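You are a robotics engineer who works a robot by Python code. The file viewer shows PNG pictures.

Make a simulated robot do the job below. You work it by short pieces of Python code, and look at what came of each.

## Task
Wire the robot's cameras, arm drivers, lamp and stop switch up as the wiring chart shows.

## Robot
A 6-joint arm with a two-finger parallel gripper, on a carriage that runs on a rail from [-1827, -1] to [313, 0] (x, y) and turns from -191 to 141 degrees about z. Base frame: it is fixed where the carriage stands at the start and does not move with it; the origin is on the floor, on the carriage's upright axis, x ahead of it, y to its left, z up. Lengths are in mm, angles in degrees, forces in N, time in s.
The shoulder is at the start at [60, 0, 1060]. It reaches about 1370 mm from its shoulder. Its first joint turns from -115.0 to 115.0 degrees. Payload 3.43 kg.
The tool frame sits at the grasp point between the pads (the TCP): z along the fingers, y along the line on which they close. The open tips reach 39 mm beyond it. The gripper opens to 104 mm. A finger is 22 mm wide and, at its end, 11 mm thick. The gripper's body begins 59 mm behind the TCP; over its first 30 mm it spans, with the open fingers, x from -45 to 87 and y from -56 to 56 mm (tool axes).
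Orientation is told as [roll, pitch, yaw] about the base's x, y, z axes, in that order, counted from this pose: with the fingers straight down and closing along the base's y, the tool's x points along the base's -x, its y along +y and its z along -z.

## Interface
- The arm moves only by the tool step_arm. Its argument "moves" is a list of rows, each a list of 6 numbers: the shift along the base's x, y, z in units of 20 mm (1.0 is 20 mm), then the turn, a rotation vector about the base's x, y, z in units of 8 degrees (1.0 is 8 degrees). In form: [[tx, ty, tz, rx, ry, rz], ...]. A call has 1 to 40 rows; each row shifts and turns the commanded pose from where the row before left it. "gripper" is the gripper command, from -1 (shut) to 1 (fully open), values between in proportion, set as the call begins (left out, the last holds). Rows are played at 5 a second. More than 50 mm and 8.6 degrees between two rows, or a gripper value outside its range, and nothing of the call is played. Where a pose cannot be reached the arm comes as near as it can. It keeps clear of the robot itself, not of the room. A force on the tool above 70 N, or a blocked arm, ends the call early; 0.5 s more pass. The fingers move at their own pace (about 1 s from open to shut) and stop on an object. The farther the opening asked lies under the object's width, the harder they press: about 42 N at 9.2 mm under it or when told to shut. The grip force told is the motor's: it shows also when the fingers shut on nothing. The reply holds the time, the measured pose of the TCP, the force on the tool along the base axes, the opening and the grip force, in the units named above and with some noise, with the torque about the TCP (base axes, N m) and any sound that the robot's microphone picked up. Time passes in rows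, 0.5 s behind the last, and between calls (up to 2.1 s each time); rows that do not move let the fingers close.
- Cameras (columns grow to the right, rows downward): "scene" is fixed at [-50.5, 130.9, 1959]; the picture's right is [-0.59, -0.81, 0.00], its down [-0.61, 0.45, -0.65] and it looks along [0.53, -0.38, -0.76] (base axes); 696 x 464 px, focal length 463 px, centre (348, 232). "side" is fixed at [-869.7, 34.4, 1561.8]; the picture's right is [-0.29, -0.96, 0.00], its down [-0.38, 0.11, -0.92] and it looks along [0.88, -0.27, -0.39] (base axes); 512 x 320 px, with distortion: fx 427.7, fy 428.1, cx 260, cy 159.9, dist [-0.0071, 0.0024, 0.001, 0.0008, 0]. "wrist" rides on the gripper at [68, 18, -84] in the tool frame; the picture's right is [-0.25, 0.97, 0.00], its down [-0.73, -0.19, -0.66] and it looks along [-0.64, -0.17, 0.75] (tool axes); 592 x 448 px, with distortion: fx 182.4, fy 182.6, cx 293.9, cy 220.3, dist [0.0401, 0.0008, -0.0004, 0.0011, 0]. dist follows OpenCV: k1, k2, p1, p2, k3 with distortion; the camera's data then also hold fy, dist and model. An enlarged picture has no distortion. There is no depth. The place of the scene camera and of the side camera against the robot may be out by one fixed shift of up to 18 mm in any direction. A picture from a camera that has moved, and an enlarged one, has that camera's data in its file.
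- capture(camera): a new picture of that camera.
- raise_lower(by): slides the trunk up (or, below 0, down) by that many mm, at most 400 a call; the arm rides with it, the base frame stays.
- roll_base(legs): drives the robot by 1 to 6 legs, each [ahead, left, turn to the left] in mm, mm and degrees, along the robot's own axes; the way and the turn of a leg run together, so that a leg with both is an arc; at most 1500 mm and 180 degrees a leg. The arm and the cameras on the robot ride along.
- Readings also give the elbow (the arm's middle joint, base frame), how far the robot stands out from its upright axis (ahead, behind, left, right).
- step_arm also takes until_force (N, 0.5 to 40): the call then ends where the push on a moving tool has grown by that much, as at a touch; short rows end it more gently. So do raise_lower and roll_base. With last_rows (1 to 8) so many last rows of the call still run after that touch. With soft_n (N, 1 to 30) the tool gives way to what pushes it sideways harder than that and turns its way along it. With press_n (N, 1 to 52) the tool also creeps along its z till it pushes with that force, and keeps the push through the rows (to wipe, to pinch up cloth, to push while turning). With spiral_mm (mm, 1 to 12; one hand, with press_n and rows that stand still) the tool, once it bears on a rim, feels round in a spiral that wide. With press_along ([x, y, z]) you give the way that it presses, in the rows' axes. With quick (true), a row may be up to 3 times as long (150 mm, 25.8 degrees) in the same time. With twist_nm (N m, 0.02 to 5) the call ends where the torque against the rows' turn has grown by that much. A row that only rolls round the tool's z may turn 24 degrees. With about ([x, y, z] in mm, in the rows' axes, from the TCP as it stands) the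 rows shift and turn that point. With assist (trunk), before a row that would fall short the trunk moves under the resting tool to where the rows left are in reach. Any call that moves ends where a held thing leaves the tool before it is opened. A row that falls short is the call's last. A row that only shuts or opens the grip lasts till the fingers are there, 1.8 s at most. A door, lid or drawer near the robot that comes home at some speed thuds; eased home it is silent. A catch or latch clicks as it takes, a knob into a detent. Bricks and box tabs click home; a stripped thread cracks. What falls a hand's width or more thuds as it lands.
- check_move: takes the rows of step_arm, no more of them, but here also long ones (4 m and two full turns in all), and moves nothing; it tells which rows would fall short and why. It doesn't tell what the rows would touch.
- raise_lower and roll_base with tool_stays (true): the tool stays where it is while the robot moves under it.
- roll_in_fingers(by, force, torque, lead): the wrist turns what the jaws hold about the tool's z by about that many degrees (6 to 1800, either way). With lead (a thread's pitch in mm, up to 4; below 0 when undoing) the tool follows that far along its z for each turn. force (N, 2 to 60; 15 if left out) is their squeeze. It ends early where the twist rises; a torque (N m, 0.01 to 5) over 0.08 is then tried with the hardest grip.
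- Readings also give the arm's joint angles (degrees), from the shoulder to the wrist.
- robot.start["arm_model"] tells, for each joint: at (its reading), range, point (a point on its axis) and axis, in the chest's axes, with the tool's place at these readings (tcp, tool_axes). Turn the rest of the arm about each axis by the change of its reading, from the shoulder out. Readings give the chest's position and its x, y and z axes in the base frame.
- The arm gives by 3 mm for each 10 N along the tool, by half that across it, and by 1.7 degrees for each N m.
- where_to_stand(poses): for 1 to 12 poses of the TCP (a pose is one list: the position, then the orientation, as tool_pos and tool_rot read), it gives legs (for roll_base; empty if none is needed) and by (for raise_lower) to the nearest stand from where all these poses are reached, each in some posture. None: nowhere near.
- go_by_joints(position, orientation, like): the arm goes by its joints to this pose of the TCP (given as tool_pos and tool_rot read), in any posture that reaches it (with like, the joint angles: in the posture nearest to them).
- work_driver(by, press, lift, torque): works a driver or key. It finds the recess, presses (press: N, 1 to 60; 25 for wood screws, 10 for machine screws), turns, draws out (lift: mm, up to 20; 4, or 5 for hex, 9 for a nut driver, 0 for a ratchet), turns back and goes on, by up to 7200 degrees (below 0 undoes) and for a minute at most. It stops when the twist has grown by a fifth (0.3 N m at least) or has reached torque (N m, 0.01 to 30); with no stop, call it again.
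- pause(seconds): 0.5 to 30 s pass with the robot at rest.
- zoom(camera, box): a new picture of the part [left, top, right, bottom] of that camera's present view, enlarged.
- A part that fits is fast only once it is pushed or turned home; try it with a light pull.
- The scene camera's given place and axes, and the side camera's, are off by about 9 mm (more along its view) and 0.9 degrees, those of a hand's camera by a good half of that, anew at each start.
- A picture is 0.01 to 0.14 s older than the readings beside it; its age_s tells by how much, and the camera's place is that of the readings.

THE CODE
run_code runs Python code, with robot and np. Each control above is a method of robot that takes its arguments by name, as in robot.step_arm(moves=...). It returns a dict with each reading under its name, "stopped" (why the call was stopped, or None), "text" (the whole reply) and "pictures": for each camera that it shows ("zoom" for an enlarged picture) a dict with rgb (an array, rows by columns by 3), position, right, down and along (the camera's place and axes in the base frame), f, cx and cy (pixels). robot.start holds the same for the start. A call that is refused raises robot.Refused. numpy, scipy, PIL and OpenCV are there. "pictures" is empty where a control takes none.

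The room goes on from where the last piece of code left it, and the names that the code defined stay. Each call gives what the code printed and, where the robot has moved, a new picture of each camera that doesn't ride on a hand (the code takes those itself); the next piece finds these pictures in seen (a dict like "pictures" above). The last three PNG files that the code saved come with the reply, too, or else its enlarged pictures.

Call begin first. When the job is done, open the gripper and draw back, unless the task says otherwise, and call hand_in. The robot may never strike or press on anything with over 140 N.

Request:
begin()

```text
The code runs in /workdir/runs/start0.
time: 0.0
tool_pos: [962.5, 217.5, 1063.6]
tool_rot: [0.0, 0.0, 0.0]
ft_force: [0.0, -0.2, -0.1]
torque: [0.0, 0.01, -0.03]
grip_width: 104.0
grasp_force: 0.1
joint angles: [-13.6, 45.9, 0.0, 79.7, 0.0, 54.5, 13.6]
elbow: [574.1, 126.0, 1506.3]
trunk travel left (down, up): [-675.0, 315.0]
robot x, y, heading: [5.2, 2.5, -0.0]
stands out: [1029.0, 2057.0, 430.0, 247.0]
chest position: [0.4, 0.3, 1060.3]
chest axes: [[1.0, 0.0, 0.0], [0.0, 1.0, 0.0], [0.0, 0.0, 1.0]]
at 0 s; pictures: scene, side
```

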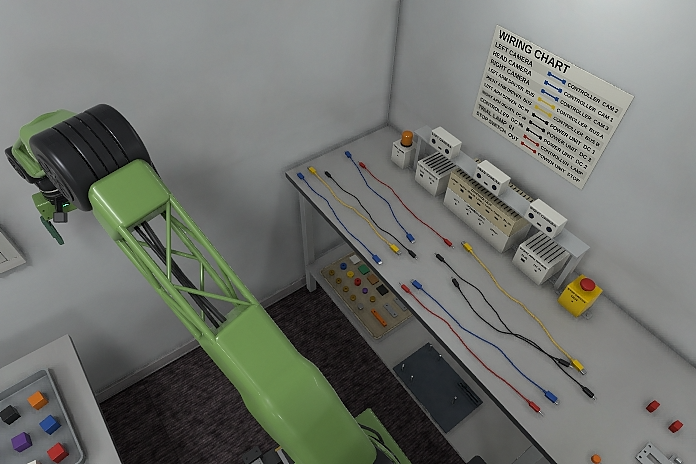

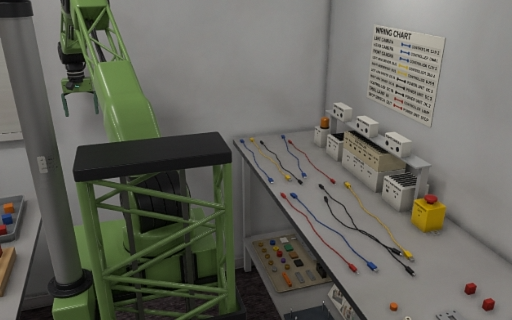

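```python
from PIL import Image
import cv2, json
print(robot.start.keys())
for k,v in robot.start.items():
    if k!='pictures': print(k, v)
for k,v in robot.start['pictures'].items():
    print(k,{a:b for a,b in v.items() if a!='rgb'})
def sv(p,name):
    Image.fromarray(np.asarray(p['rgb'] if isinstance(p,dict) else p).astype(np.uint8)).save(name)
r=robot.zoom(camera='scene',box=[465,15,645,195]); print(r['pictures']['zoom']['rgb'].shape); sv(r['pictures']['zoom'],'a.png')
r=robot.zoom(camera='scene',box=[380,110,530,260]); sv(r['pictures']['zoom'],'b.png')
r=robot.zoom(camera='scene',box=[470,180,620,330]); sv(r['pictures']['zoom'],'c.png')
```

```text
dict_keys(['stopped', 'text', 'time', 'tool_pos', 'tool_rot', 'ft_force', 'torque', 'grip_width', 'grasp_force', 'joint angles', 'elbow', 'trunk travel left (down, up)', 'robot x, y, heading', 'stands out', 'chest position', 'chest axes', 'pictures', 'arm_model'])
stopped None
text time: 0.0
tool_pos: [962.5, 217.5, 1063.6]
tool_rot: [0.0, 0.0, 0.0]
ft_force: [0.0, -0.2, -0.1]
torque: [0.0, 0.01, -0.03]
grip_width: 104.0
grasp_force: 0.1
joint angles: [-13.6, 45.9, 0.0, 79.7, 0.0, 54.5, 13.6]
elbow: [574.1, 126.0, 1506.3]
trunk travel left (down, up): [-675.0, 315.0]
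robot x, y, heading: [5.2, 2.5, -0.0]
stands out: [1029.0, 2057.0, 430.0, 247.0]
chest position: [0.4, 0.3, 1060.3]
chest axes: [[1.0, 0.0, 0.0], [0.0, 1.0, 0.0], [0.0, 0.0, 1.0]]
time 0.0
tool_pos [962.5, 217.5, 1063.6]
tool_rot [0.0, 0.0, 0.0]
ft_force [0.0, -0.2, -0.1]
torque [0.0, 0.01, -0.03]
grip_width 104.0
grasp_force 0.1
joint angles [-13.6, 45.9, 0.0, 79.7, 0.0, 54.5, 13.6]
elbow [574.1, 126.0, 1506.3]
trunk travel left (down, up) [-675.0, 315.0]
robot x, y, heading [5.2, 2.5, -0.0]
stands out [1029.0, 2057.0, 430.0, 247.0]
chest position [0.4, 0.3, 1060.3]
chest axes [[1.0, 0.0, 0.0], [0.0, 1.0, 0.0], [0.0, 0.0, 1.0]]
arm_model {'at': [-13.61, 45.87, 0.0, 79.67, 0.0, 54.46, 13.61], 'range': [[-112.0, 112.0], [-18.0, 155.0], [0.0, 0.0], [2.0, 147.0], [-164.0, 164.0], [-115.0, 115.0], [-172.0, 172.0]], 'point': [[60.0, 0.0, -100.0], [60.0, 0.0, 0.0], [204.4, 35.0, 144.1], [572.8, 124.2, 447.1], [715.4, 158.7, 399.3], [962.8, 218.6, 217.5], [962.8, 218.6, 147.5]], 'axis': [[0.0, 0.0, -1.0], [-0.2353, 0.9719, 0.0], [0.0, 0.0, 0.0], [-0.2353, 0.9719, 0.0], [0.7908, 0.1915, -0.5813], [-0.2353, 0.9719, 0.0], [0.0, 0.0, -1.0]], 'slides': [False, False, False, False, False, False, False], 'tcp': [962.8, 218.6, 3.0], 'tool_axes': [[-1.0, -0.0001, 0.0], [-0.0001, 1.0, 0.0], [0.0, 0.0, -1.0]]}
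scene {'position': array([ -50.5,  130.9, 1959. ]), 'right': array([-0.589 , -0.8081,  0.    ]), 'down': array([-0.6131,  0.4469, -0.6514]), 'along': array([ 0.5264, -0.3837, -0.7587]), 'f': 463.0, 'cx': 348.0, 'cy': 232.0, 'age_s': 0.102}
wrist {'position': array([ 895.6,  235.6, 1147.8]), 'right': array([2.513e-01, 9.679e-01, 9.000e-04]), 'down': array([ 0.7287, -0.1898,  0.6579]), 'along': array([ 0.637 , -0.1647, -0.753 ]), 'f': 182.4, 'cx': 293.9, 'cy': 220.3, 'fy': 182.6, 'dist': array([ 0.0401,  0.0008, -0.0004,  0.0011,  0.    ]), 'model': 'radial', 'age_s': 0.093}
side {'position': array([-869.7,   34.4, 1561.8]), 'right': array([-0.2923, -0.9563,  0.    ]), 'down': array([-0.3751,  0.1147, -0.9199]), 'along': array([ 0.8797, -0.2689, -0.3922]), 'f': 427.7, 'cx': 260.0, 'cy': 159.9, 'fy': 428.1, 'dist': array([-0.0071,  0.0024,  0.001 ,  0.0008,  0.    ]), 'model': 'radial', 'age_s': 0.094}
(464, 696, 3)
at 0 s; pictures: a.png, b.png, c.png
```

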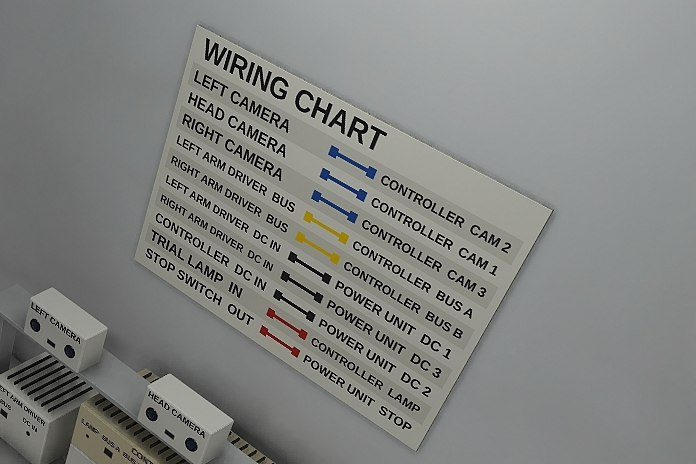

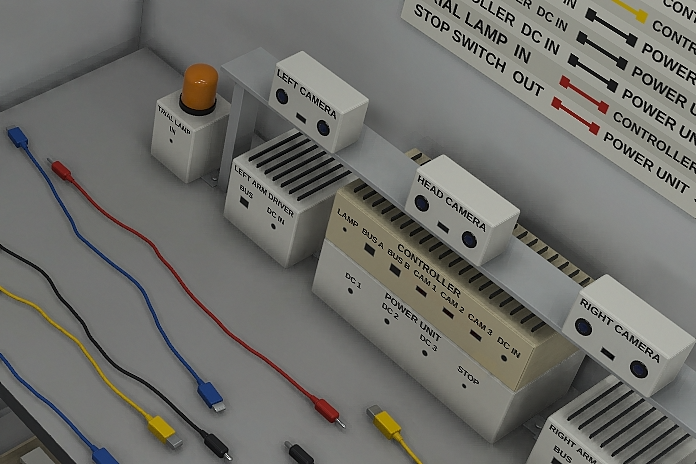

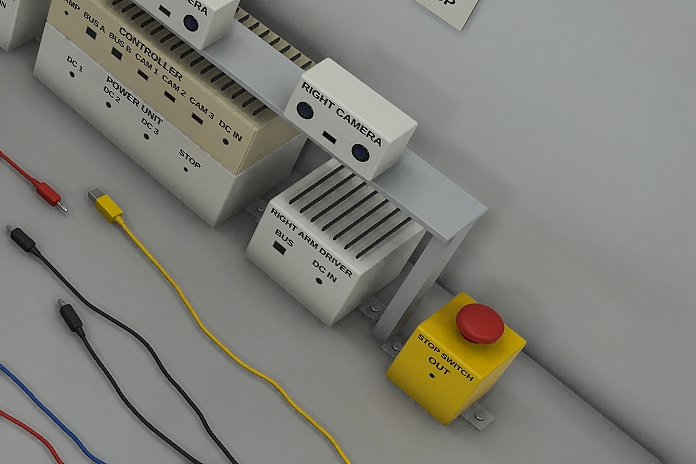

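```python
r=robot.zoom(camera='side',box=[360,18,460,130]); sv(r['pictures']['zoom'],'a.png')
print({a:b for a,b in r['pictures']['zoom'].items() if a!='rgb'})
r=robot.zoom(camera='scene',box=[275,135,485,275]); sv(r['pictures']['zoom'],'b.png')
r=robot.zoom(camera='scene',box=[370,230,640,430]); sv(r['pictures']['zoom'],'c.png')
```

```text
{'position': array([-869.7,   34.4, 1561.8]), 'right': array([-0.2923, -0.9563,  0.    ]), 'down': array([-0.3751,  0.1147, -0.9199]), 'along': array([ 0.8797, -0.2689, -0.3922]), 'f': 1218.8, 'cx': -171.9, 'cy': 405.2, 'age_s': 0.094}
at 0 s; pictures: a.png, b.png, c.png
```

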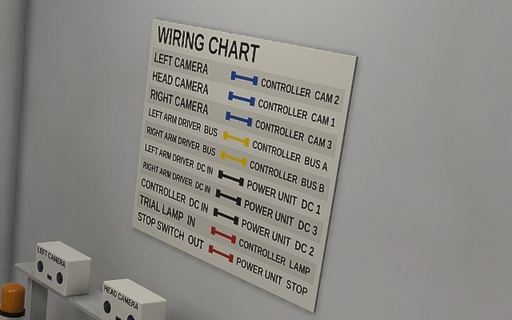

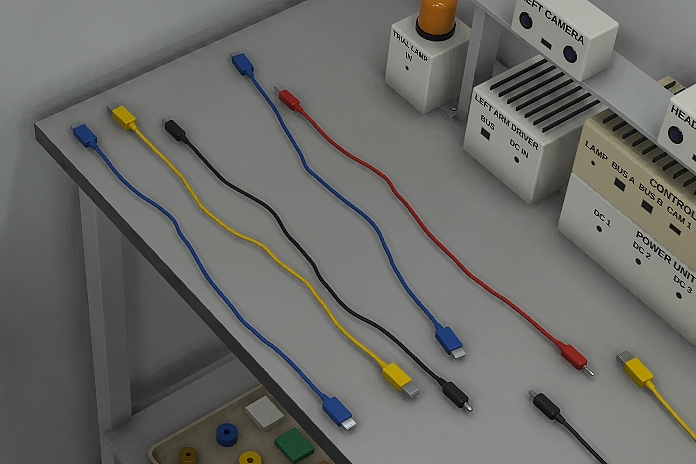

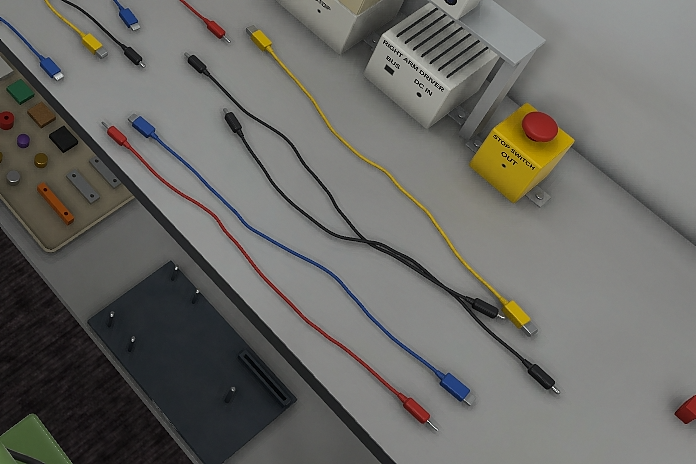

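```python
from scipy.spatial.transform import Rotation as Rot
def ray(p,u,v):
    f=p['f']; fy=p.get('fy',f)
    x=(u-p['cx'])/f; y=(v-p['cy'])/fy
    if 'dist' in p and p['dist'] is not None:
        K=np.array([[f,0,p['cx']],[0,fy,p['cy']],[0,0,1.]])
        x,y=cv2.undistortPoints(np.array([[[u,v]]],float),K,np.array(p['dist'],float))[0,0]
    d=np.array(p['right'])*x+np.array(p['down'])*y+np.array(p['along'])
    return np.array(p['position'],float),d/np.linalg.norm(d)
def tri(rays):
    A=np.zeros((3,3));b=np.zeros(3)
    for o,d in rays:
        M=np.eye(3)-np.outer(d,d);A+=M;b+=M@o
    X=np.linalg.solve(A,b)
    return X,[round(float(np.linalg.norm(np.cross(X-o,d))),2) for o,d in rays]
def onz(p,u,v,z):
    o,d=ray(p,u,v);return o+d*(z-o[2])/d[2]
def ony(p,u,v,y):
    o,d=ray(p,u,v);return o+d*(y-o[1])/d[1]
def proj(p,X):
    X=np.atleast_2d(X)-np.array(p['position'])
    c=np.stack([X@np.array(p['right']),X@np.array(p['down']),X@np.array(p['along'])],1)
    f=p['f']; fy=p.get('fy',f)
    K=np.array([[f,0,p['cx']],[0,fy,p['cy']],[0,0,1.]])
    return cv2.projectPoints(c,np.zeros(3),np.zeros(3),K,np.array(p.get('dist',np.zeros(5)),float))[0][:,0]
S=robot.start['pictures']['scene'];D=robot.start['pictures']['side']
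for n,a,b in [('table corner',(286,172),(233,137)),('stop btn',(587,285),(431,199)),('lamp top',(407,133),(325,118)),('chart TL',(497,25),(373,25)),('chart TR',(635,96),(446,37)),('chart BR',(581,189),(431,126)),('blue end',(552,398),(372,266)),('red end',(535,407),(352,268)),('red start',(406,288),(283,195)),('orange',(596,459),(394,306))]:
    print(n,*tri([ray(S,*a),ray(D,*b)]))
sv(robot.start['pictures']['wrist'],'a.png')
im=Image.fromarray(S['rgb']).resize((1392,928),Image.LANCZOS);im.save('b.png')
im=Image.fromarray(D['rgb']).resize((1280,800),Image.LANCZOS);im.save('c.png')
```

```text
table corner [1098.30358891 -427.04252536  827.24829697] [1.49, 1.49]
stop btn [ 142.17912532 -843.23153023  894.73728239] [12.76, 12.76]
lamp top [ 904.21193276 -827.49830327  945.16090656] [4.06, 4.06]
chart TL [ 703.46168303 -915.03122066 1384.55194172] [4.82, 4.82]
chart TR [ 299.79881919 -931.34676752 1379.42796435] [12.77, 12.77]
chart BR [ 311.20349857 -937.59932883 1078.73237303] [13.26, 13.26]
blue end [   3.30325057 -559.38694607  796.24970486] [9.78, 9.78]
red end [  14.45049449 -504.11647745  794.93534572] [7.24, 7.24]
red start [ 469.08285722 -462.98249493  809.67033336] [2.29, 2.29]
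orange [-150.25089251 -530.82394625  788.75378009] [11.71, 11.71]
at 0 s; pictures: a.png, b.png, c.png
```

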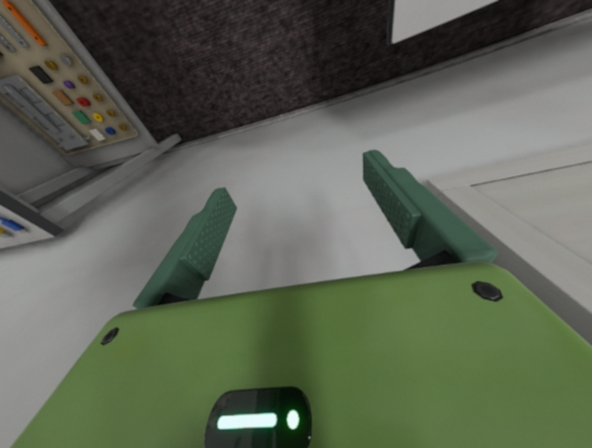

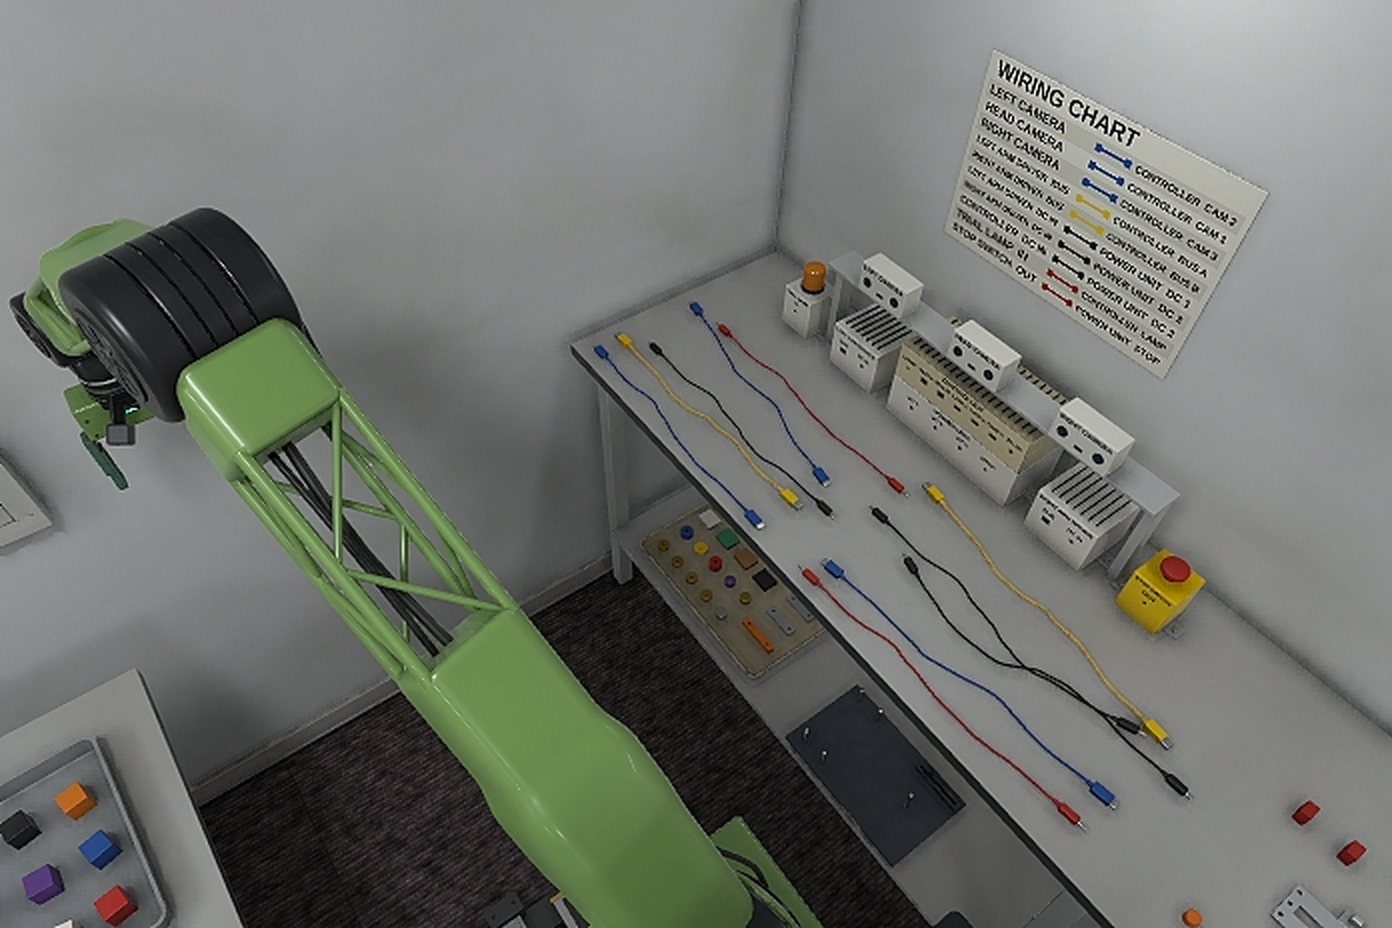

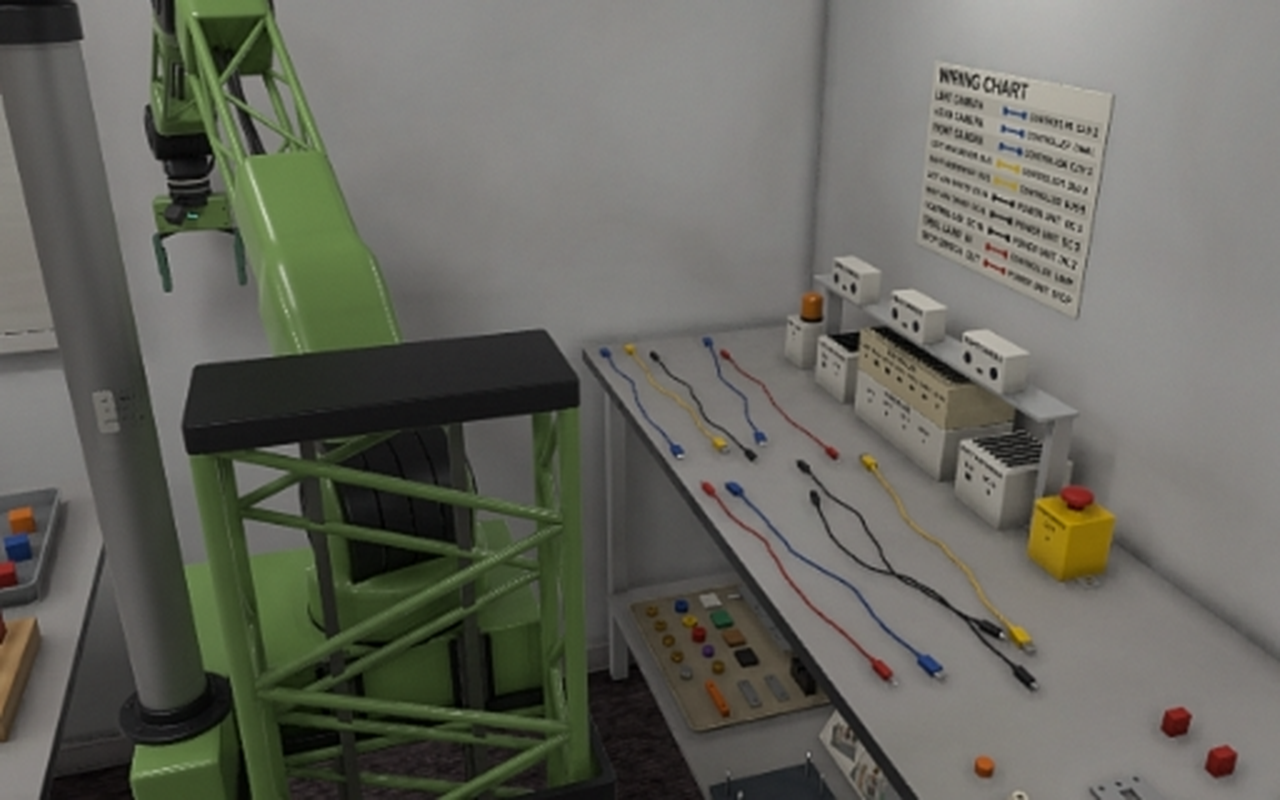

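```python
import time
np.set_printoptions(precision=2,suppress=True,linewidth=160)
R0=np.diag([-1.,1,-1])
def rpy2R(r): return Rot.from_euler('xyz',r,degrees=True).as_matrix()@R0
def R2rpy(R): return Rot.from_matrix(R@R0).as_euler('xyz',degrees=True)
last=dict(robot.start)
def upd(r):
    global last
    last=r; return r
def pose(r=None):
    r=r or last
    return np.array(r['tool_pos'],float),rpy2R(r['tool_rot'])
def rows_to(p0,Ra,p1,Rb,mm=40,deg=7,nmin=1):
    dp=np.array(p1,float)-p0; rv=Rot.from_matrix(Rb@Ra.T).as_rotvec(degrees=True)
    n=max(nmin,int(np.ceil(np.linalg.norm(dp)/mm)),int(np.ceil(np.linalg.norm(rv)/deg)))
    return [list(np.r_[dp/20/n,rv/8/n]) for _ in range(n)]
def brief(r):
    s='t=%.1f pos=%s rot=%s F=%s T=%s w=%s g=%s'%(r['time'],r['tool_pos'],r['tool_rot'],r['ft_force'],r['torque'],r['grip_width'],r['grasp_force'])
    if r.get('stopped'): s+=' STOP:'+str(r['stopped'])
    for l in r['text'].split('\n'):
        if not any(l.startswith(k) for k in ['time','tool_pos','tool_rot','ft_force','torque','grip_width','grasp_force','joint angles','elbow','trunk travel','robot x','stands out','chest']): s+=' | '+l
    print(s)
p0,Ra=pose()
rows=rows_to(p0,Ra,[550,-480,1100],rpy2R([0,-30,-90]))
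c=robot.check_move(moves=rows); print(c['text'])
r=upd(robot.step_arm(moves=rows)); print(r['text']); print(r.keys(), r['pictures'].keys())
r=robot.capture(camera='wrist'); print(r.keys()); sv(r['pictures']['wrist'],'a.png')
```

```text
would fall short: row 16, 17, 18, 19, 20, 21 (row 16: the arm would meet the robot's body; short by 5.0 mm and 1.0 degrees; no clear posture reaches the last pose from here; with assist the robot looks for a place from which the rows are in reach)
time: 3.7
tool_pos: [652.1, -306.4, 1088.7]
tool_rot: [-4.8, -23.1, -66.3]
ft_force: [0.5, 0.1, 0.4]
torque: [-0.01, 0.02, 0.03]
grip_width: 104.0
grasp_force: 0.1
joint angles: [21.2, 26.0, 0.0, 123.7, -50.6, 25.8, 91.4]
elbow: [382.0, -124.5, 1661.1]
out of reach, approached as far as the arm can: row 16 (row 16: the arm would meet the robot's body; short by 5.0 mm and 1.0 degrees)
joints allow a turn about the tool's z of: [80.0, -260.0]
trunk travel left (down, up): [-675.0, 315.0]
robot x, y, heading: [5.2, 2.5, -0.0]
stands out: [718.0, 2057.0, 430.0, 354.0]
chest position: [0.5, 0.4, 1060.3]
chest axes: [[1.0, 0.0002, -0.0001], [-0.0002, 1.0, -0.0001], [0.0001, 0.0001, 1.0]]
dict_keys(['stopped', 'text', 'time', 'tool_pos', 'tool_rot', 'ft_force', 'torque', 'grip_width', 'grasp_force', 'joint angles', 'elbow', 'out of reach, approached as far as the arm can', "joints allow a turn about the tool's z of", 'trunk travel left (down, up)', 'robot x, y, heading', 'stands out', 'chest position', 'chest axes', 'pictures']) dict_keys([])
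dict_keys(['stopped', 'text', 'taken', 'pictures'])
at 4 s; pictures: scene, side, a.png
```

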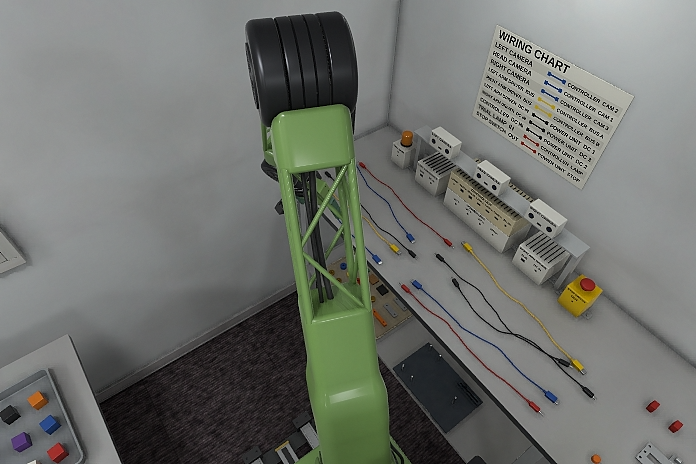

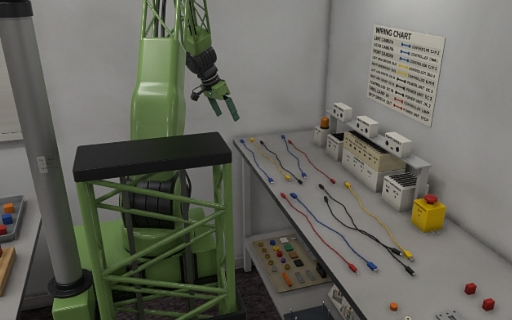

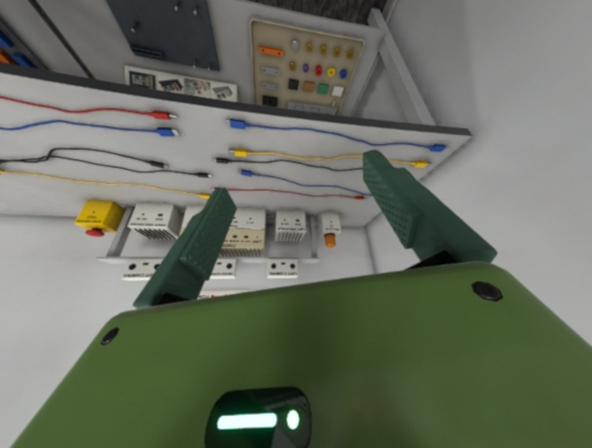

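```python
r=upd(robot.raise_lower(by=250)); print(r['text'])
def chk(p,rpy):
    p0,Ra=pose()
    rows=rows_to(p0,Ra,p,rpy2R(rpy),mm=60,deg=10)
    return robot.check_move(moves=rows)['text']
for p,rpy in [([550,-480,1100],[0,-30,-90]),([550,-700,900],[0,-30,-90]),([150,-720,900],[0,-30,-90]),([900,-720,900],[0,-30,-90]),([350,-720,1030],[0,-30,-90]),([450,-470,850],[0,-30,0]),([1030,-470,850],[0,-30,0]),([570,-470,850],[0,-30,-179]),([30,-500,850],[0,-30,-179])]:
    print(p,rpy,chk(p,rpy))
```

```text
time: 7.2
tool_pos: [651.6, -307.1, 1339.3]
tool_rot: [-5.0, -23.1, -66.1]
ft_force: [0.0, 0.1, 0.0]
torque: [0.01, -0.01, -0.01]
grip_width: 104.0
grasp_force: 0.1
joint angles: [21.2, 25.9, 0.0, 123.6, -50.5, 26.0, 91.2]
elbow: [380.1, -125.2, 1907.8]
trunk travel left (down, up): [-925.0, 65.0]
robot x, y, heading: [5.2, 2.5, -0.0]
stands out: [718.0, 2057.0, 430.0, 355.0]
chest position: [-1.1, -0.1, 1307.5]
chest axes: [[1.0, 0.0, 0.0], [0.0, 1.0, 0.0], [0.0, 0.0, 1.0]]
[550, -480, 1100] [0, -30, -90] would fall short: row 1, 2, 3, 4, 5, 6 (row 1: the arm would meet the robot's body; short by 51.0 mm and 4.0 degrees; no clear posture reaches the last pose from here; with assist the robot looks for a place from which the rows are in reach)
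[550, -700, 900] [0, -30, -90] would fall short: row 1, 2, 3, 4, 5, 6, 7, 8, 9, 10 (row 1: the arm would meet the robot's body; short by 60.0 mm and 2.0 degrees; no clear posture reaches the last pose from here; with assist the robot looks for a place from which the rows are in reach)
[150, -720, 900] [0, -30, -90] would fall short: row 1, 2, 3, 4, 5, 6, 7, 8, 9, 10, 11, 12, 13, 14 (row 1: the arm would meet the robot's body; short by 56.0 mm and 2.0 degrees; another posture of the arm reaches the last pose; with assist the robot looks for a place from which the rows are in reach)
[900, -720, 900] [0, -30, -90] would fall short: row 1, 2, 3, 4, 5, 6, 7, 8, 9, 10, 11 (row 1: the arm would meet the robot's body; short by 58.0 mm and 2.0 degrees; no clear posture reaches the last pose from here; with assist the robot looks for a place from which the rows are in reach)
[350, -720, 1030] [0, -30, -90] would fall short: row 1, 2, 3, 4, 5, 6, 7, 8, 9, 10 (row 1: the arm would meet the robot's body; short by 60.0 mm and 2.0 degrees; no clear posture reaches the last pose from here; it does with the tool turned by [11.0, -9.0, 5.0] degrees about the base axes; with assist the robot looks for a place from which the rows are in reach)
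[450, -470, 850] [0, -30, 0] would fall short: row 1, 2, 3, 4, 5, 6, 7, 8, 9, 10 (row 1: the arm would meet the robot's body; short by 54.0 mm and 6.0 degrees; no clear posture reaches the last pose from here; with assist the robot looks for a place from which the rows are in reach)
[1030, -470, 850] [0, -30, 0] would fall short: row 1, 2, 3, 4, 5, 6, 7, 8, 9, 10, 11 (row 1: the arm would meet the robot's body; short by 53.0 mm and 6.0 degrees; no clear posture reaches the last pose from here; with assist the robot looks for a place from which the rows are in reach)
[570, -470, 850] [0, -30, -179] would fall short: row 1, 2, 3, 4, 5, 6, 7, 8, 9, 10, 11, 12 (row 1: the arm would meet the robot's body; short by 38.0 mm and 8.0 degrees; no clear posture reaches the last pose from here; with assist the robot looks for a place from which the rows are in reach)
[30, -500, 850] [0, -30, -179] would fall short: row 1, 2, 3, 4, 5, 6, 7, 8, 9, 10, 11, 12, 13, 14 (row 1: the arm would meet the robot's body; short by 57.0 mm and 8.0 degrees; another posture of the arm reaches the last pose; with assist the robot looks for a place from which the rows are in reach)
at 7 s; pictures: scene, side
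```

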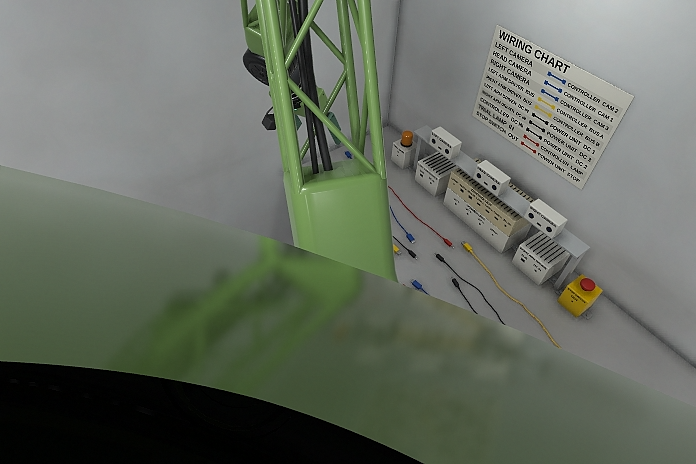

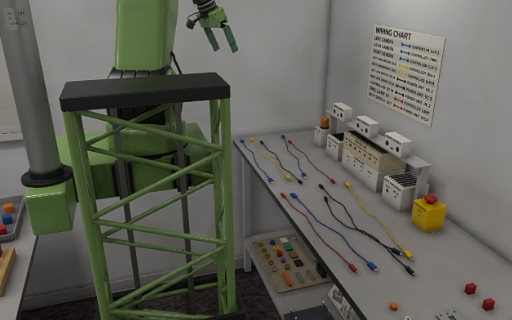

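```python
r=upd(robot.raise_lower(by=-250)); brief(r)
sets={'all':[[550,-720,900,0,-30,-90],[150,-720,900,0,-30,-90],[900,-720,900,0,-30,-90],[350,-720,1030,0,-30,-90],[450,-470,850,0,-30,0],[1030,-470,850,0,-30,0],[570,-470,850,0,-30,-179],[30,-500,850,0,-30,-179]],
'ins':[[550,-720,900,0,-30,-90],[150,-720,900,0,-30,-90],[900,-720,900,0,-30,-90],[350,-720,1030,0,-30,-90]],
'left':[[550,-720,900,0,-30,-90],[900,-720,900,0,-30,-90],[1030,-470,850,0,-30,0],[570,-470,850,0,-30,-179]],
'right':[[550,-720,900,0,-30,-90],[150,-720,900,0,-30,-90],[450,-470,850,0,-30,0],[30,-500,850,0,-30,-179]],
'one':[[550,-720,900,0,-30,-90]]}
for k,v in sets.items():
    print(k,robot.where_to_stand(poses=v))
for p,rpy in [([800,-376,1088],[-4.8,-23.1,-66.3]),([800,-450,1088],[-4.8,-23.1,-66.3]),([900,-450,1088],[-4.8,-23.1,-66.3]),([600,-280,1088],[-4.8,-23.1,-66.3]),([550,-150,1088],[-4.8,-23.1,-66.3]),([900,-700,1088],[-4.8,-23.1,-66.3])]:
    print(p,rpy,chk(p,rpy))
```

```text
t=10.7 pos=[651.3, -307.9, 1090.8] rot=[-4.9, -23.1, -66.2] F=[0.3, 0.4, 0.7] T=[0.01, -0.01, 0.0] w=104.0 g=0.0
all {'stopped': None, 'text': 'legs: None\nby: None', 'legs': None, 'by': None, 'pictures': {}}
ins {'stopped': None, 'text': 'legs: None\nby: None', 'legs': None, 'by': None, 'pictures': {}}
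left {'stopped': None, 'text': 'legs: [[224.7, 0.1, 0.0], [0.0, 0.0, 30.0]]\nby: 0.0', 'legs': [[224.7, 0.1, 0.0], [0.0, 0.0, 30.0]], 'by': 0.0, 'pictures': {}}
right {'stopped': None, 'text': 'legs: [[-150.0, -0.1, 0.0], [0.0, 0.0, 30.0]]\nby: 0.0', 'legs': [[-150.0, -0.1, 0.0], [0.0, 0.0, 30.0]], 'by': 0.0, 'pictures': {}}
one {'stopped': None, 'text': 'legs: [[74.7, 0.0, 0.0], [0.0, 0.0, 15.0]]\nby: 0.0', 'legs': [[74.7, 0.0, 0.0], [0.0, 0.0, 15.0]], 'by': 0.0, 'pictures': {}}
[800, -376, 1088] [-4.8, -23.1, -66.3] would fall short: row 1, 2, 3 (row 1: the arm would meet the robot's body; short by 43.0 mm and 0.0 degrees; no clear posture reaches the last pose from here; it does with the tool turned by [-6.0, 13.0, -6.0] degrees about the base axes; with assist the robot looks for a place from which the rows are in reach)
[800, -450, 1088] [-4.8, -23.1, -66.3] would fall short: row 1, 2, 3, 4 (row 1: the arm would meet the robot's body; short by 50.0 mm and 0.0 degrees; no clear posture reaches the last pose from here; it does with the tool turned by [-27.0, 10.0, -7.0] degrees about the base axes; with assist the robot looks for a place from which the rows are in reach)
[900, -450, 1088] [-4.8, -23.1, -66.3] would fall short: row 1, 2, 3, 4, 5 (row 1: the arm would meet the robot's body; short by 54.0 mm and 0.0 degrees; no clear posture reaches the last pose from here; it does with the tool turned by [-14.0, 5.0, -3.0] degrees about the base axes; with assist the robot looks for a place from which the rows are in reach)
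[600, -280, 1088] [-4.8, -23.1, -66.3] every row is in reach
[550, -150, 1088] [-4.8, -23.1, -66.3] every row is in reach
[900, -700, 1088] [-4.8, -23.1, -66.3] would fall short: row 1, 2, 3, 4, 5, 6, 7, 8 (row 1: the arm would meet the robot's body; short by 58.0 mm and 0.0 degrees; no clear posture reaches the last pose from here; with assist the robot looks for a place from which the rows are in reach)
at 11 s; pictures: scene, side
```

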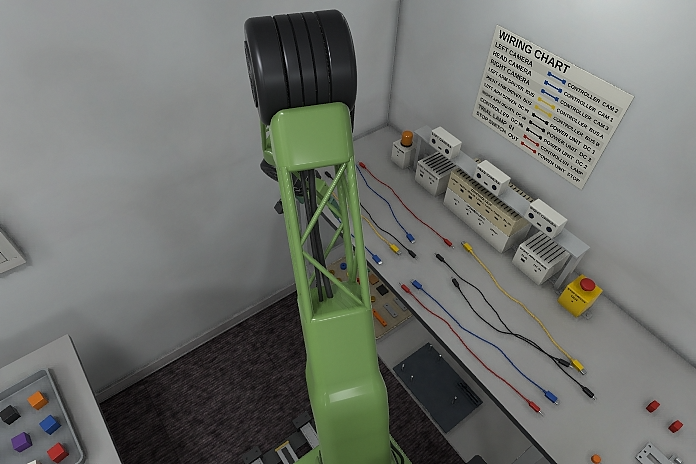

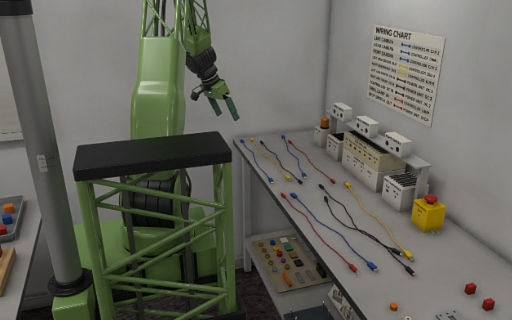

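```python
def chk2(p,rpy):
    p0,Ra=pose()
    rows=rows_to(p0,Ra,p,rpy2R(rpy),mm=400,deg=60)
    t=robot.check_move(moves=rows)['text']
    if 'every row' in t: return 'OK'
    if 'another posture' in t: return 'post'
    if 'trunk' in t: return 'trunk'
    return 'NO'
for rad,z in [(500,850),(700,850),(900,850),(700,1080)]:
    out=[]
    for a in range(-110,111,10):
        t=np.radians(a)
        out.append('%d:%s'%(a,chk2([60+rad*np.cos(t),rad*np.sin(t),z],[0,0,a])))
    print(rad,z,' '.join(out))
```

```text
500 850 -110:NO -100:post -90:post -80:post -70:post -60:NO -50:NO -40:NO -30:NO -20:post -10:post 0:post 10:post 20:post 30:NO 40:NO 50:NO 60:NO 70:post 80:post 90:post 100:post 110:NO
700 850 -110:NO -100:post -90:post -80:post -70:post -60:NO -50:NO -40:NO -30:NO -20:OK -10:OK 0:OK 10:OK 20:OK 30:NO 40:NO 50:NO 60:NO 70:post 80:post 90:post 100:post 110:NO
900 850 -110:NO -100:post -90:post -80:post -70:post -60:NO -50:NO -40:NO -30:NO -20:OK -10:OK 0:OK 10:OK 20:OK 30:NO 40:NO 50:NO 60:NO 70:post 80:post 90:post 100:post 110:NO
700 1080 -110:trunk -100:post -90:post -80:post -70:post -60:NO -50:NO -40:NO -30:NO -20:OK -10:OK 0:OK 10:OK 20:OK 30:NO 40:NO 50:NO 60:NO 70:post 80:post 90:post 100:post 110:trunk
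at 11 s; pictures: scene, side
```

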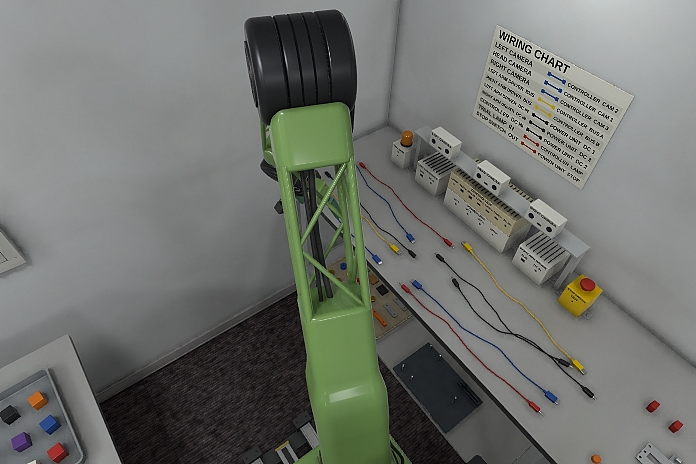

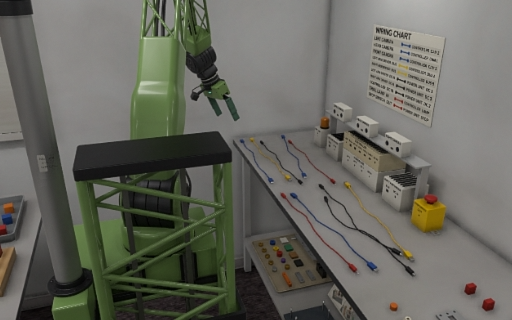

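```python
def move(p,rpy=None,R=None,mm=40,deg=7,check=True,quiet=False,hold=0,**kw):
    p0,Ra=pose()
    Rb=R if R is not None else (rpy2R(rpy) if rpy is not None else Ra)
    rows=rows_to(p0,Ra,p,Rb,mm,deg)
    rows+= [[0]*6]*hold
    if check:
        t=robot.check_move(moves=rows[:40])['text']
        if 'every row is in reach' not in t:
            raise RuntimeError('unreachable: '+t)
    while rows:
        r=upd(robot.step_arm(moves=rows[:40],**kw)); rows=rows[40:]
        if r['stopped']: break
    if not quiet: brief(r)
    return r
move([700,0,1150],[0,-30,-45])
r=upd(robot.roll_base(legs=[[0,0,-45]])); print(r['text'])
def wr(name=None,rot=True):
    p=robot.capture(camera='wrist')['pictures']['wrist']
    if name: sv(p['rgb'][::-1,::-1] if rot else p['rgb'],name)
    return p
p=wr('a.png')
```

```text
t=12.8 pos=[700.4, 0.3, 1149.6] rot=[-0.3, -30.2, -45.0] F=[-0.1, -0.6, -0.3] T=[-0.03, -0.01, -0.04] w=104.0 g=0.1 | joints allow a turn about the tool's z of: [60.0, -280.0]
time: 15.1
tool_pos: [492.8, -498.7, 1149.7]
tool_rot: [0.0, -30.0, -90.6]
ft_force: [-0.4, -0.4, -0.3]
torque: [0.04, -0.02, 0.03]
grip_width: 104.0
grasp_force: 0.1
joint angles: [-7.7, 20.0, 0.0, 126.8, -61.0, 27.2, 107.0]
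elbow: [263.4, -214.2, 1695.5]
trunk travel left (down, up): [-678.0, 312.0]
robot x, y, heading: [-3.4, 2.0, -45.1]
stands out: [765.0, 1540.0, 481.0, 1560.0]
chest position: [-0.2, 0.4, 1063.1]
chest axes: [[0.7024, -0.7118, -0.0001], [0.7118, 0.7024, 0.0002], [-0.0001, -0.0002, 1.0]]
at 15 s; pictures: scene, side, a.png
```

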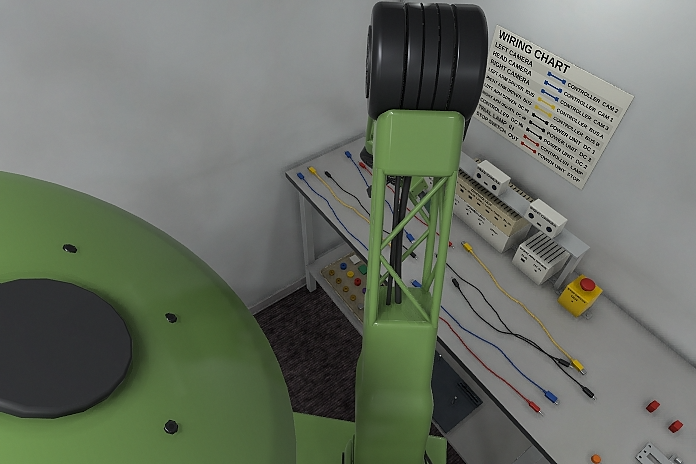

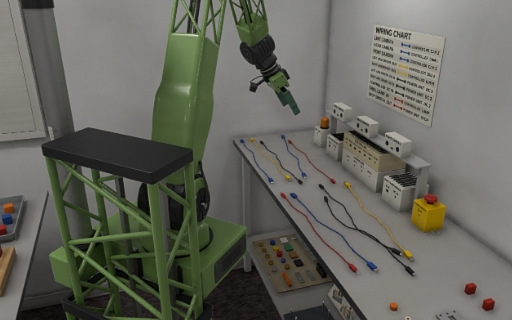

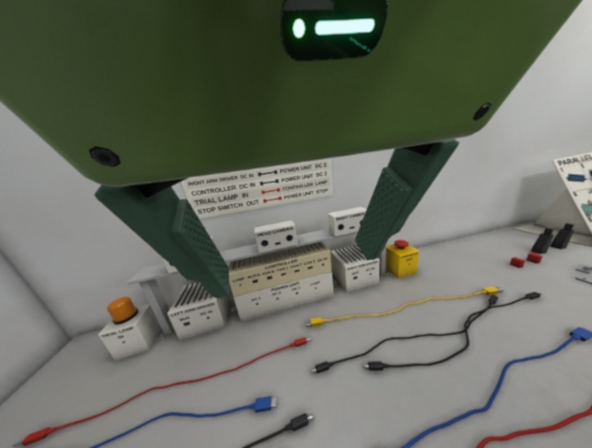

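```python
def flip(p):
    q=dict(p); H,W=p['rgb'].shape[:2]
    q['rgb']=np.ascontiguousarray(p['rgb'][::-1,::-1]); q['right']=-np.array(p['right']); q['down']=-np.array(p['down'])
    q['cx']=W-p['cx']; q['cy']=H-p['cy']
    if 'dist' in p:
        d=np.array(p['dist'],float).copy(); d[2:4]*=-1; q['dist']=d
    q['flipped']=True
    return q
def zoomat(X,cam='wrist',k=6,base=None):
    b=base or robot.capture(camera=cam)['pictures'][cam]
    H,W=b['rgb'].shape[:2]
    u,v=proj(b,np.array(X,float))[0]
    w,h=W/k/2,H/k/2
    u=np.clip(u,w,W-w);v=np.clip(v,h,H-h)
    z=robot.zoom(camera=cam,box=[float(u-w),float(v-h),float(u+w),float(v+h)])['pictures']['zoom']
    return z
move([560,-660,960],[0,-30,-90],hold=2)
p=wr('a.png')
z=flip(zoomat([580,-770,890],k=3)); sv(z,'b.png'); print({a:b for a,b in z.items() if a!='rgb'})
z=flip(zoomat([580,-770,910],k=6)); sv(z,'c.png')
```

```text
t=17.0 pos=[559.5, -659.0, 958.4] rot=[-0.2, -29.9, -90.1] F=[-0.1, -0.4, -0.1] T=[-0.01, 0.02, 0.0] w=104.0 g=0.1 | mean force: [-0.05, -0.47, -0.3] | joints allow a turn about the tool's z of: [50.0, -300.0]
{'position': array([ 577.2, -558.9,  996.3]), 'right': array([-0.97,  0.22, -0.12]), 'down': array([ 0.19,  0.3 , -0.93]), 'along': array([-0.17, -0.93, -0.34]), 'f': 556.0, 'cx': 380.4, 'cy': 140.7, 'age_s': 0.117, 'flipped': True}
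at 17 s; pictures: scene, side, a.png, b.png, c.png
```

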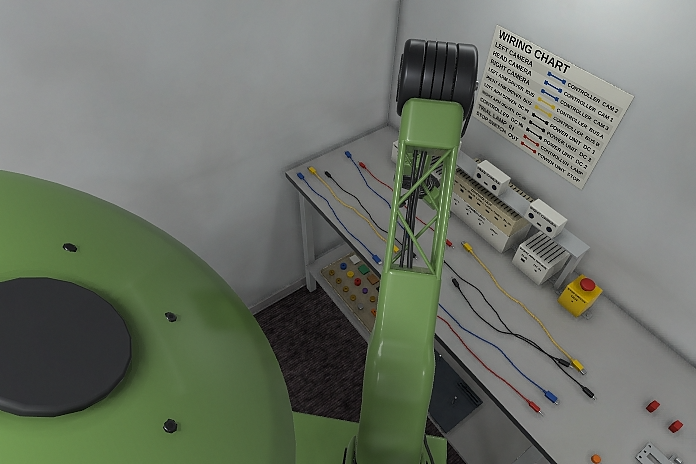

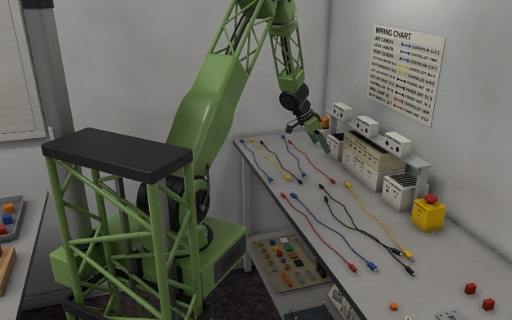

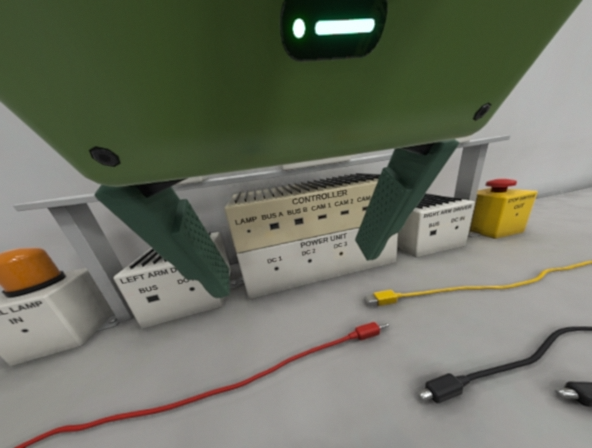

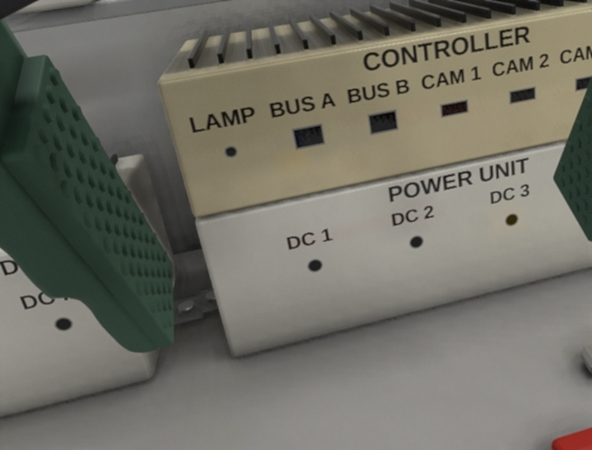

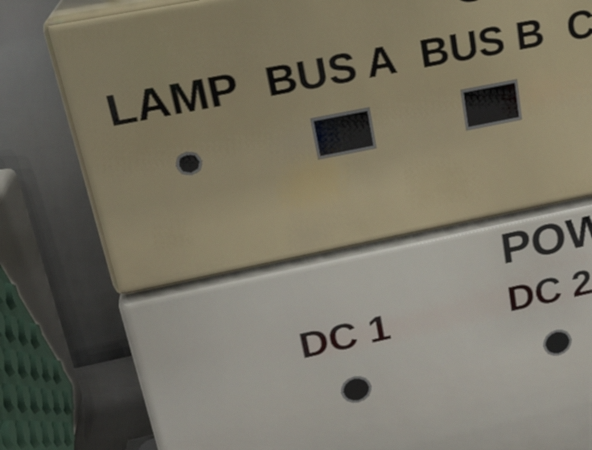

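```python
t0=time.time()
A=[]
for i in range(10):
    r=robot.pause(seconds=0.5); A.append(r['tool_pos']+r['tool_rot']+r['ft_force']+r['torque']+r['joint angles']+r['chest position'])
A=np.array(A); print(A.mean(0)); print(A.std(0)); print(time.time()-t0)
upd(r)
t0=time.time()
for i in range(5):
    c=robot.capture(camera='wrist'); p=c['pictures']['wrist']; print(p['position'],np.round(p['along'],4).tolist(),c['text'])
print(time.time()-t0)
def zoompx(u,v,k=6,cam='wrist',fl=True):
    W,H={'wrist':(592,448),'scene':(696,464),'side':(512,320)}[cam]
    if fl and cam=='wrist': u,v=W-u,H-v
    w,h=W/k/2,H/k/2
    u=np.clip(u,w,W-w);v=np.clip(v,h,H-h)
    z=robot.zoom(camera=cam,box=[float(u-w),float(v-h),float(u+w),float(v+h)])['pictures']['zoom']
    return flip(z) if (fl and cam=='wrist') else z
z=zoompx(378,312);sv(z,'a.png');print(z['rgb'].shape,z['f'],z['position'],z['along'].tolist())
z=zoompx(440,388);sv(z,'b.png');print(z['rgb'].shape,z['f'],z['position'],z['along'].tolist())
```

```text
[ 558.81 -658.7   959.8    -0.2   -30.1   -90.1    -0.27   -0.12   -0.18   -0.      0.      0.     -0.8    41.9     0.    113.9   -83.9    21.2   124.9
   -0.1     0.6  1063.1 ]
[0.03 0.   0.   0.   0.   0.   0.46 0.41 0.35 0.01 0.02 0.02 0.   0.   0.   0.   0.   0.   0.   0.   0.   0.  ]
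14.533008813858032
[ 576.9 -558.5  996.8] [-0.169, -0.927, -0.3349] taken
[ 576.9 -558.5  996.8] [-0.169, -0.927, -0.3349] taken
[ 576.9 -558.5  996.8] [-0.169, -0.927, -0.3349] taken
[ 576.9 -558.5  996.8] [-0.169, -0.927, -0.3349] taken
[ 576.9 -558.5  996.8] [-0.169, -0.927, -0.3349] taken
6.606014013290405
(450, 592, 3) 1118.4 [ 576.9 -558.5  996.8] [-0.169, -0.927, -0.3349]
(450, 592, 3) 1154.6 [ 576.9 -558.5  996.8] [-0.169, -0.927, -0.3349]
at 22 s; pictures: scene, side, a.png, b.png
```

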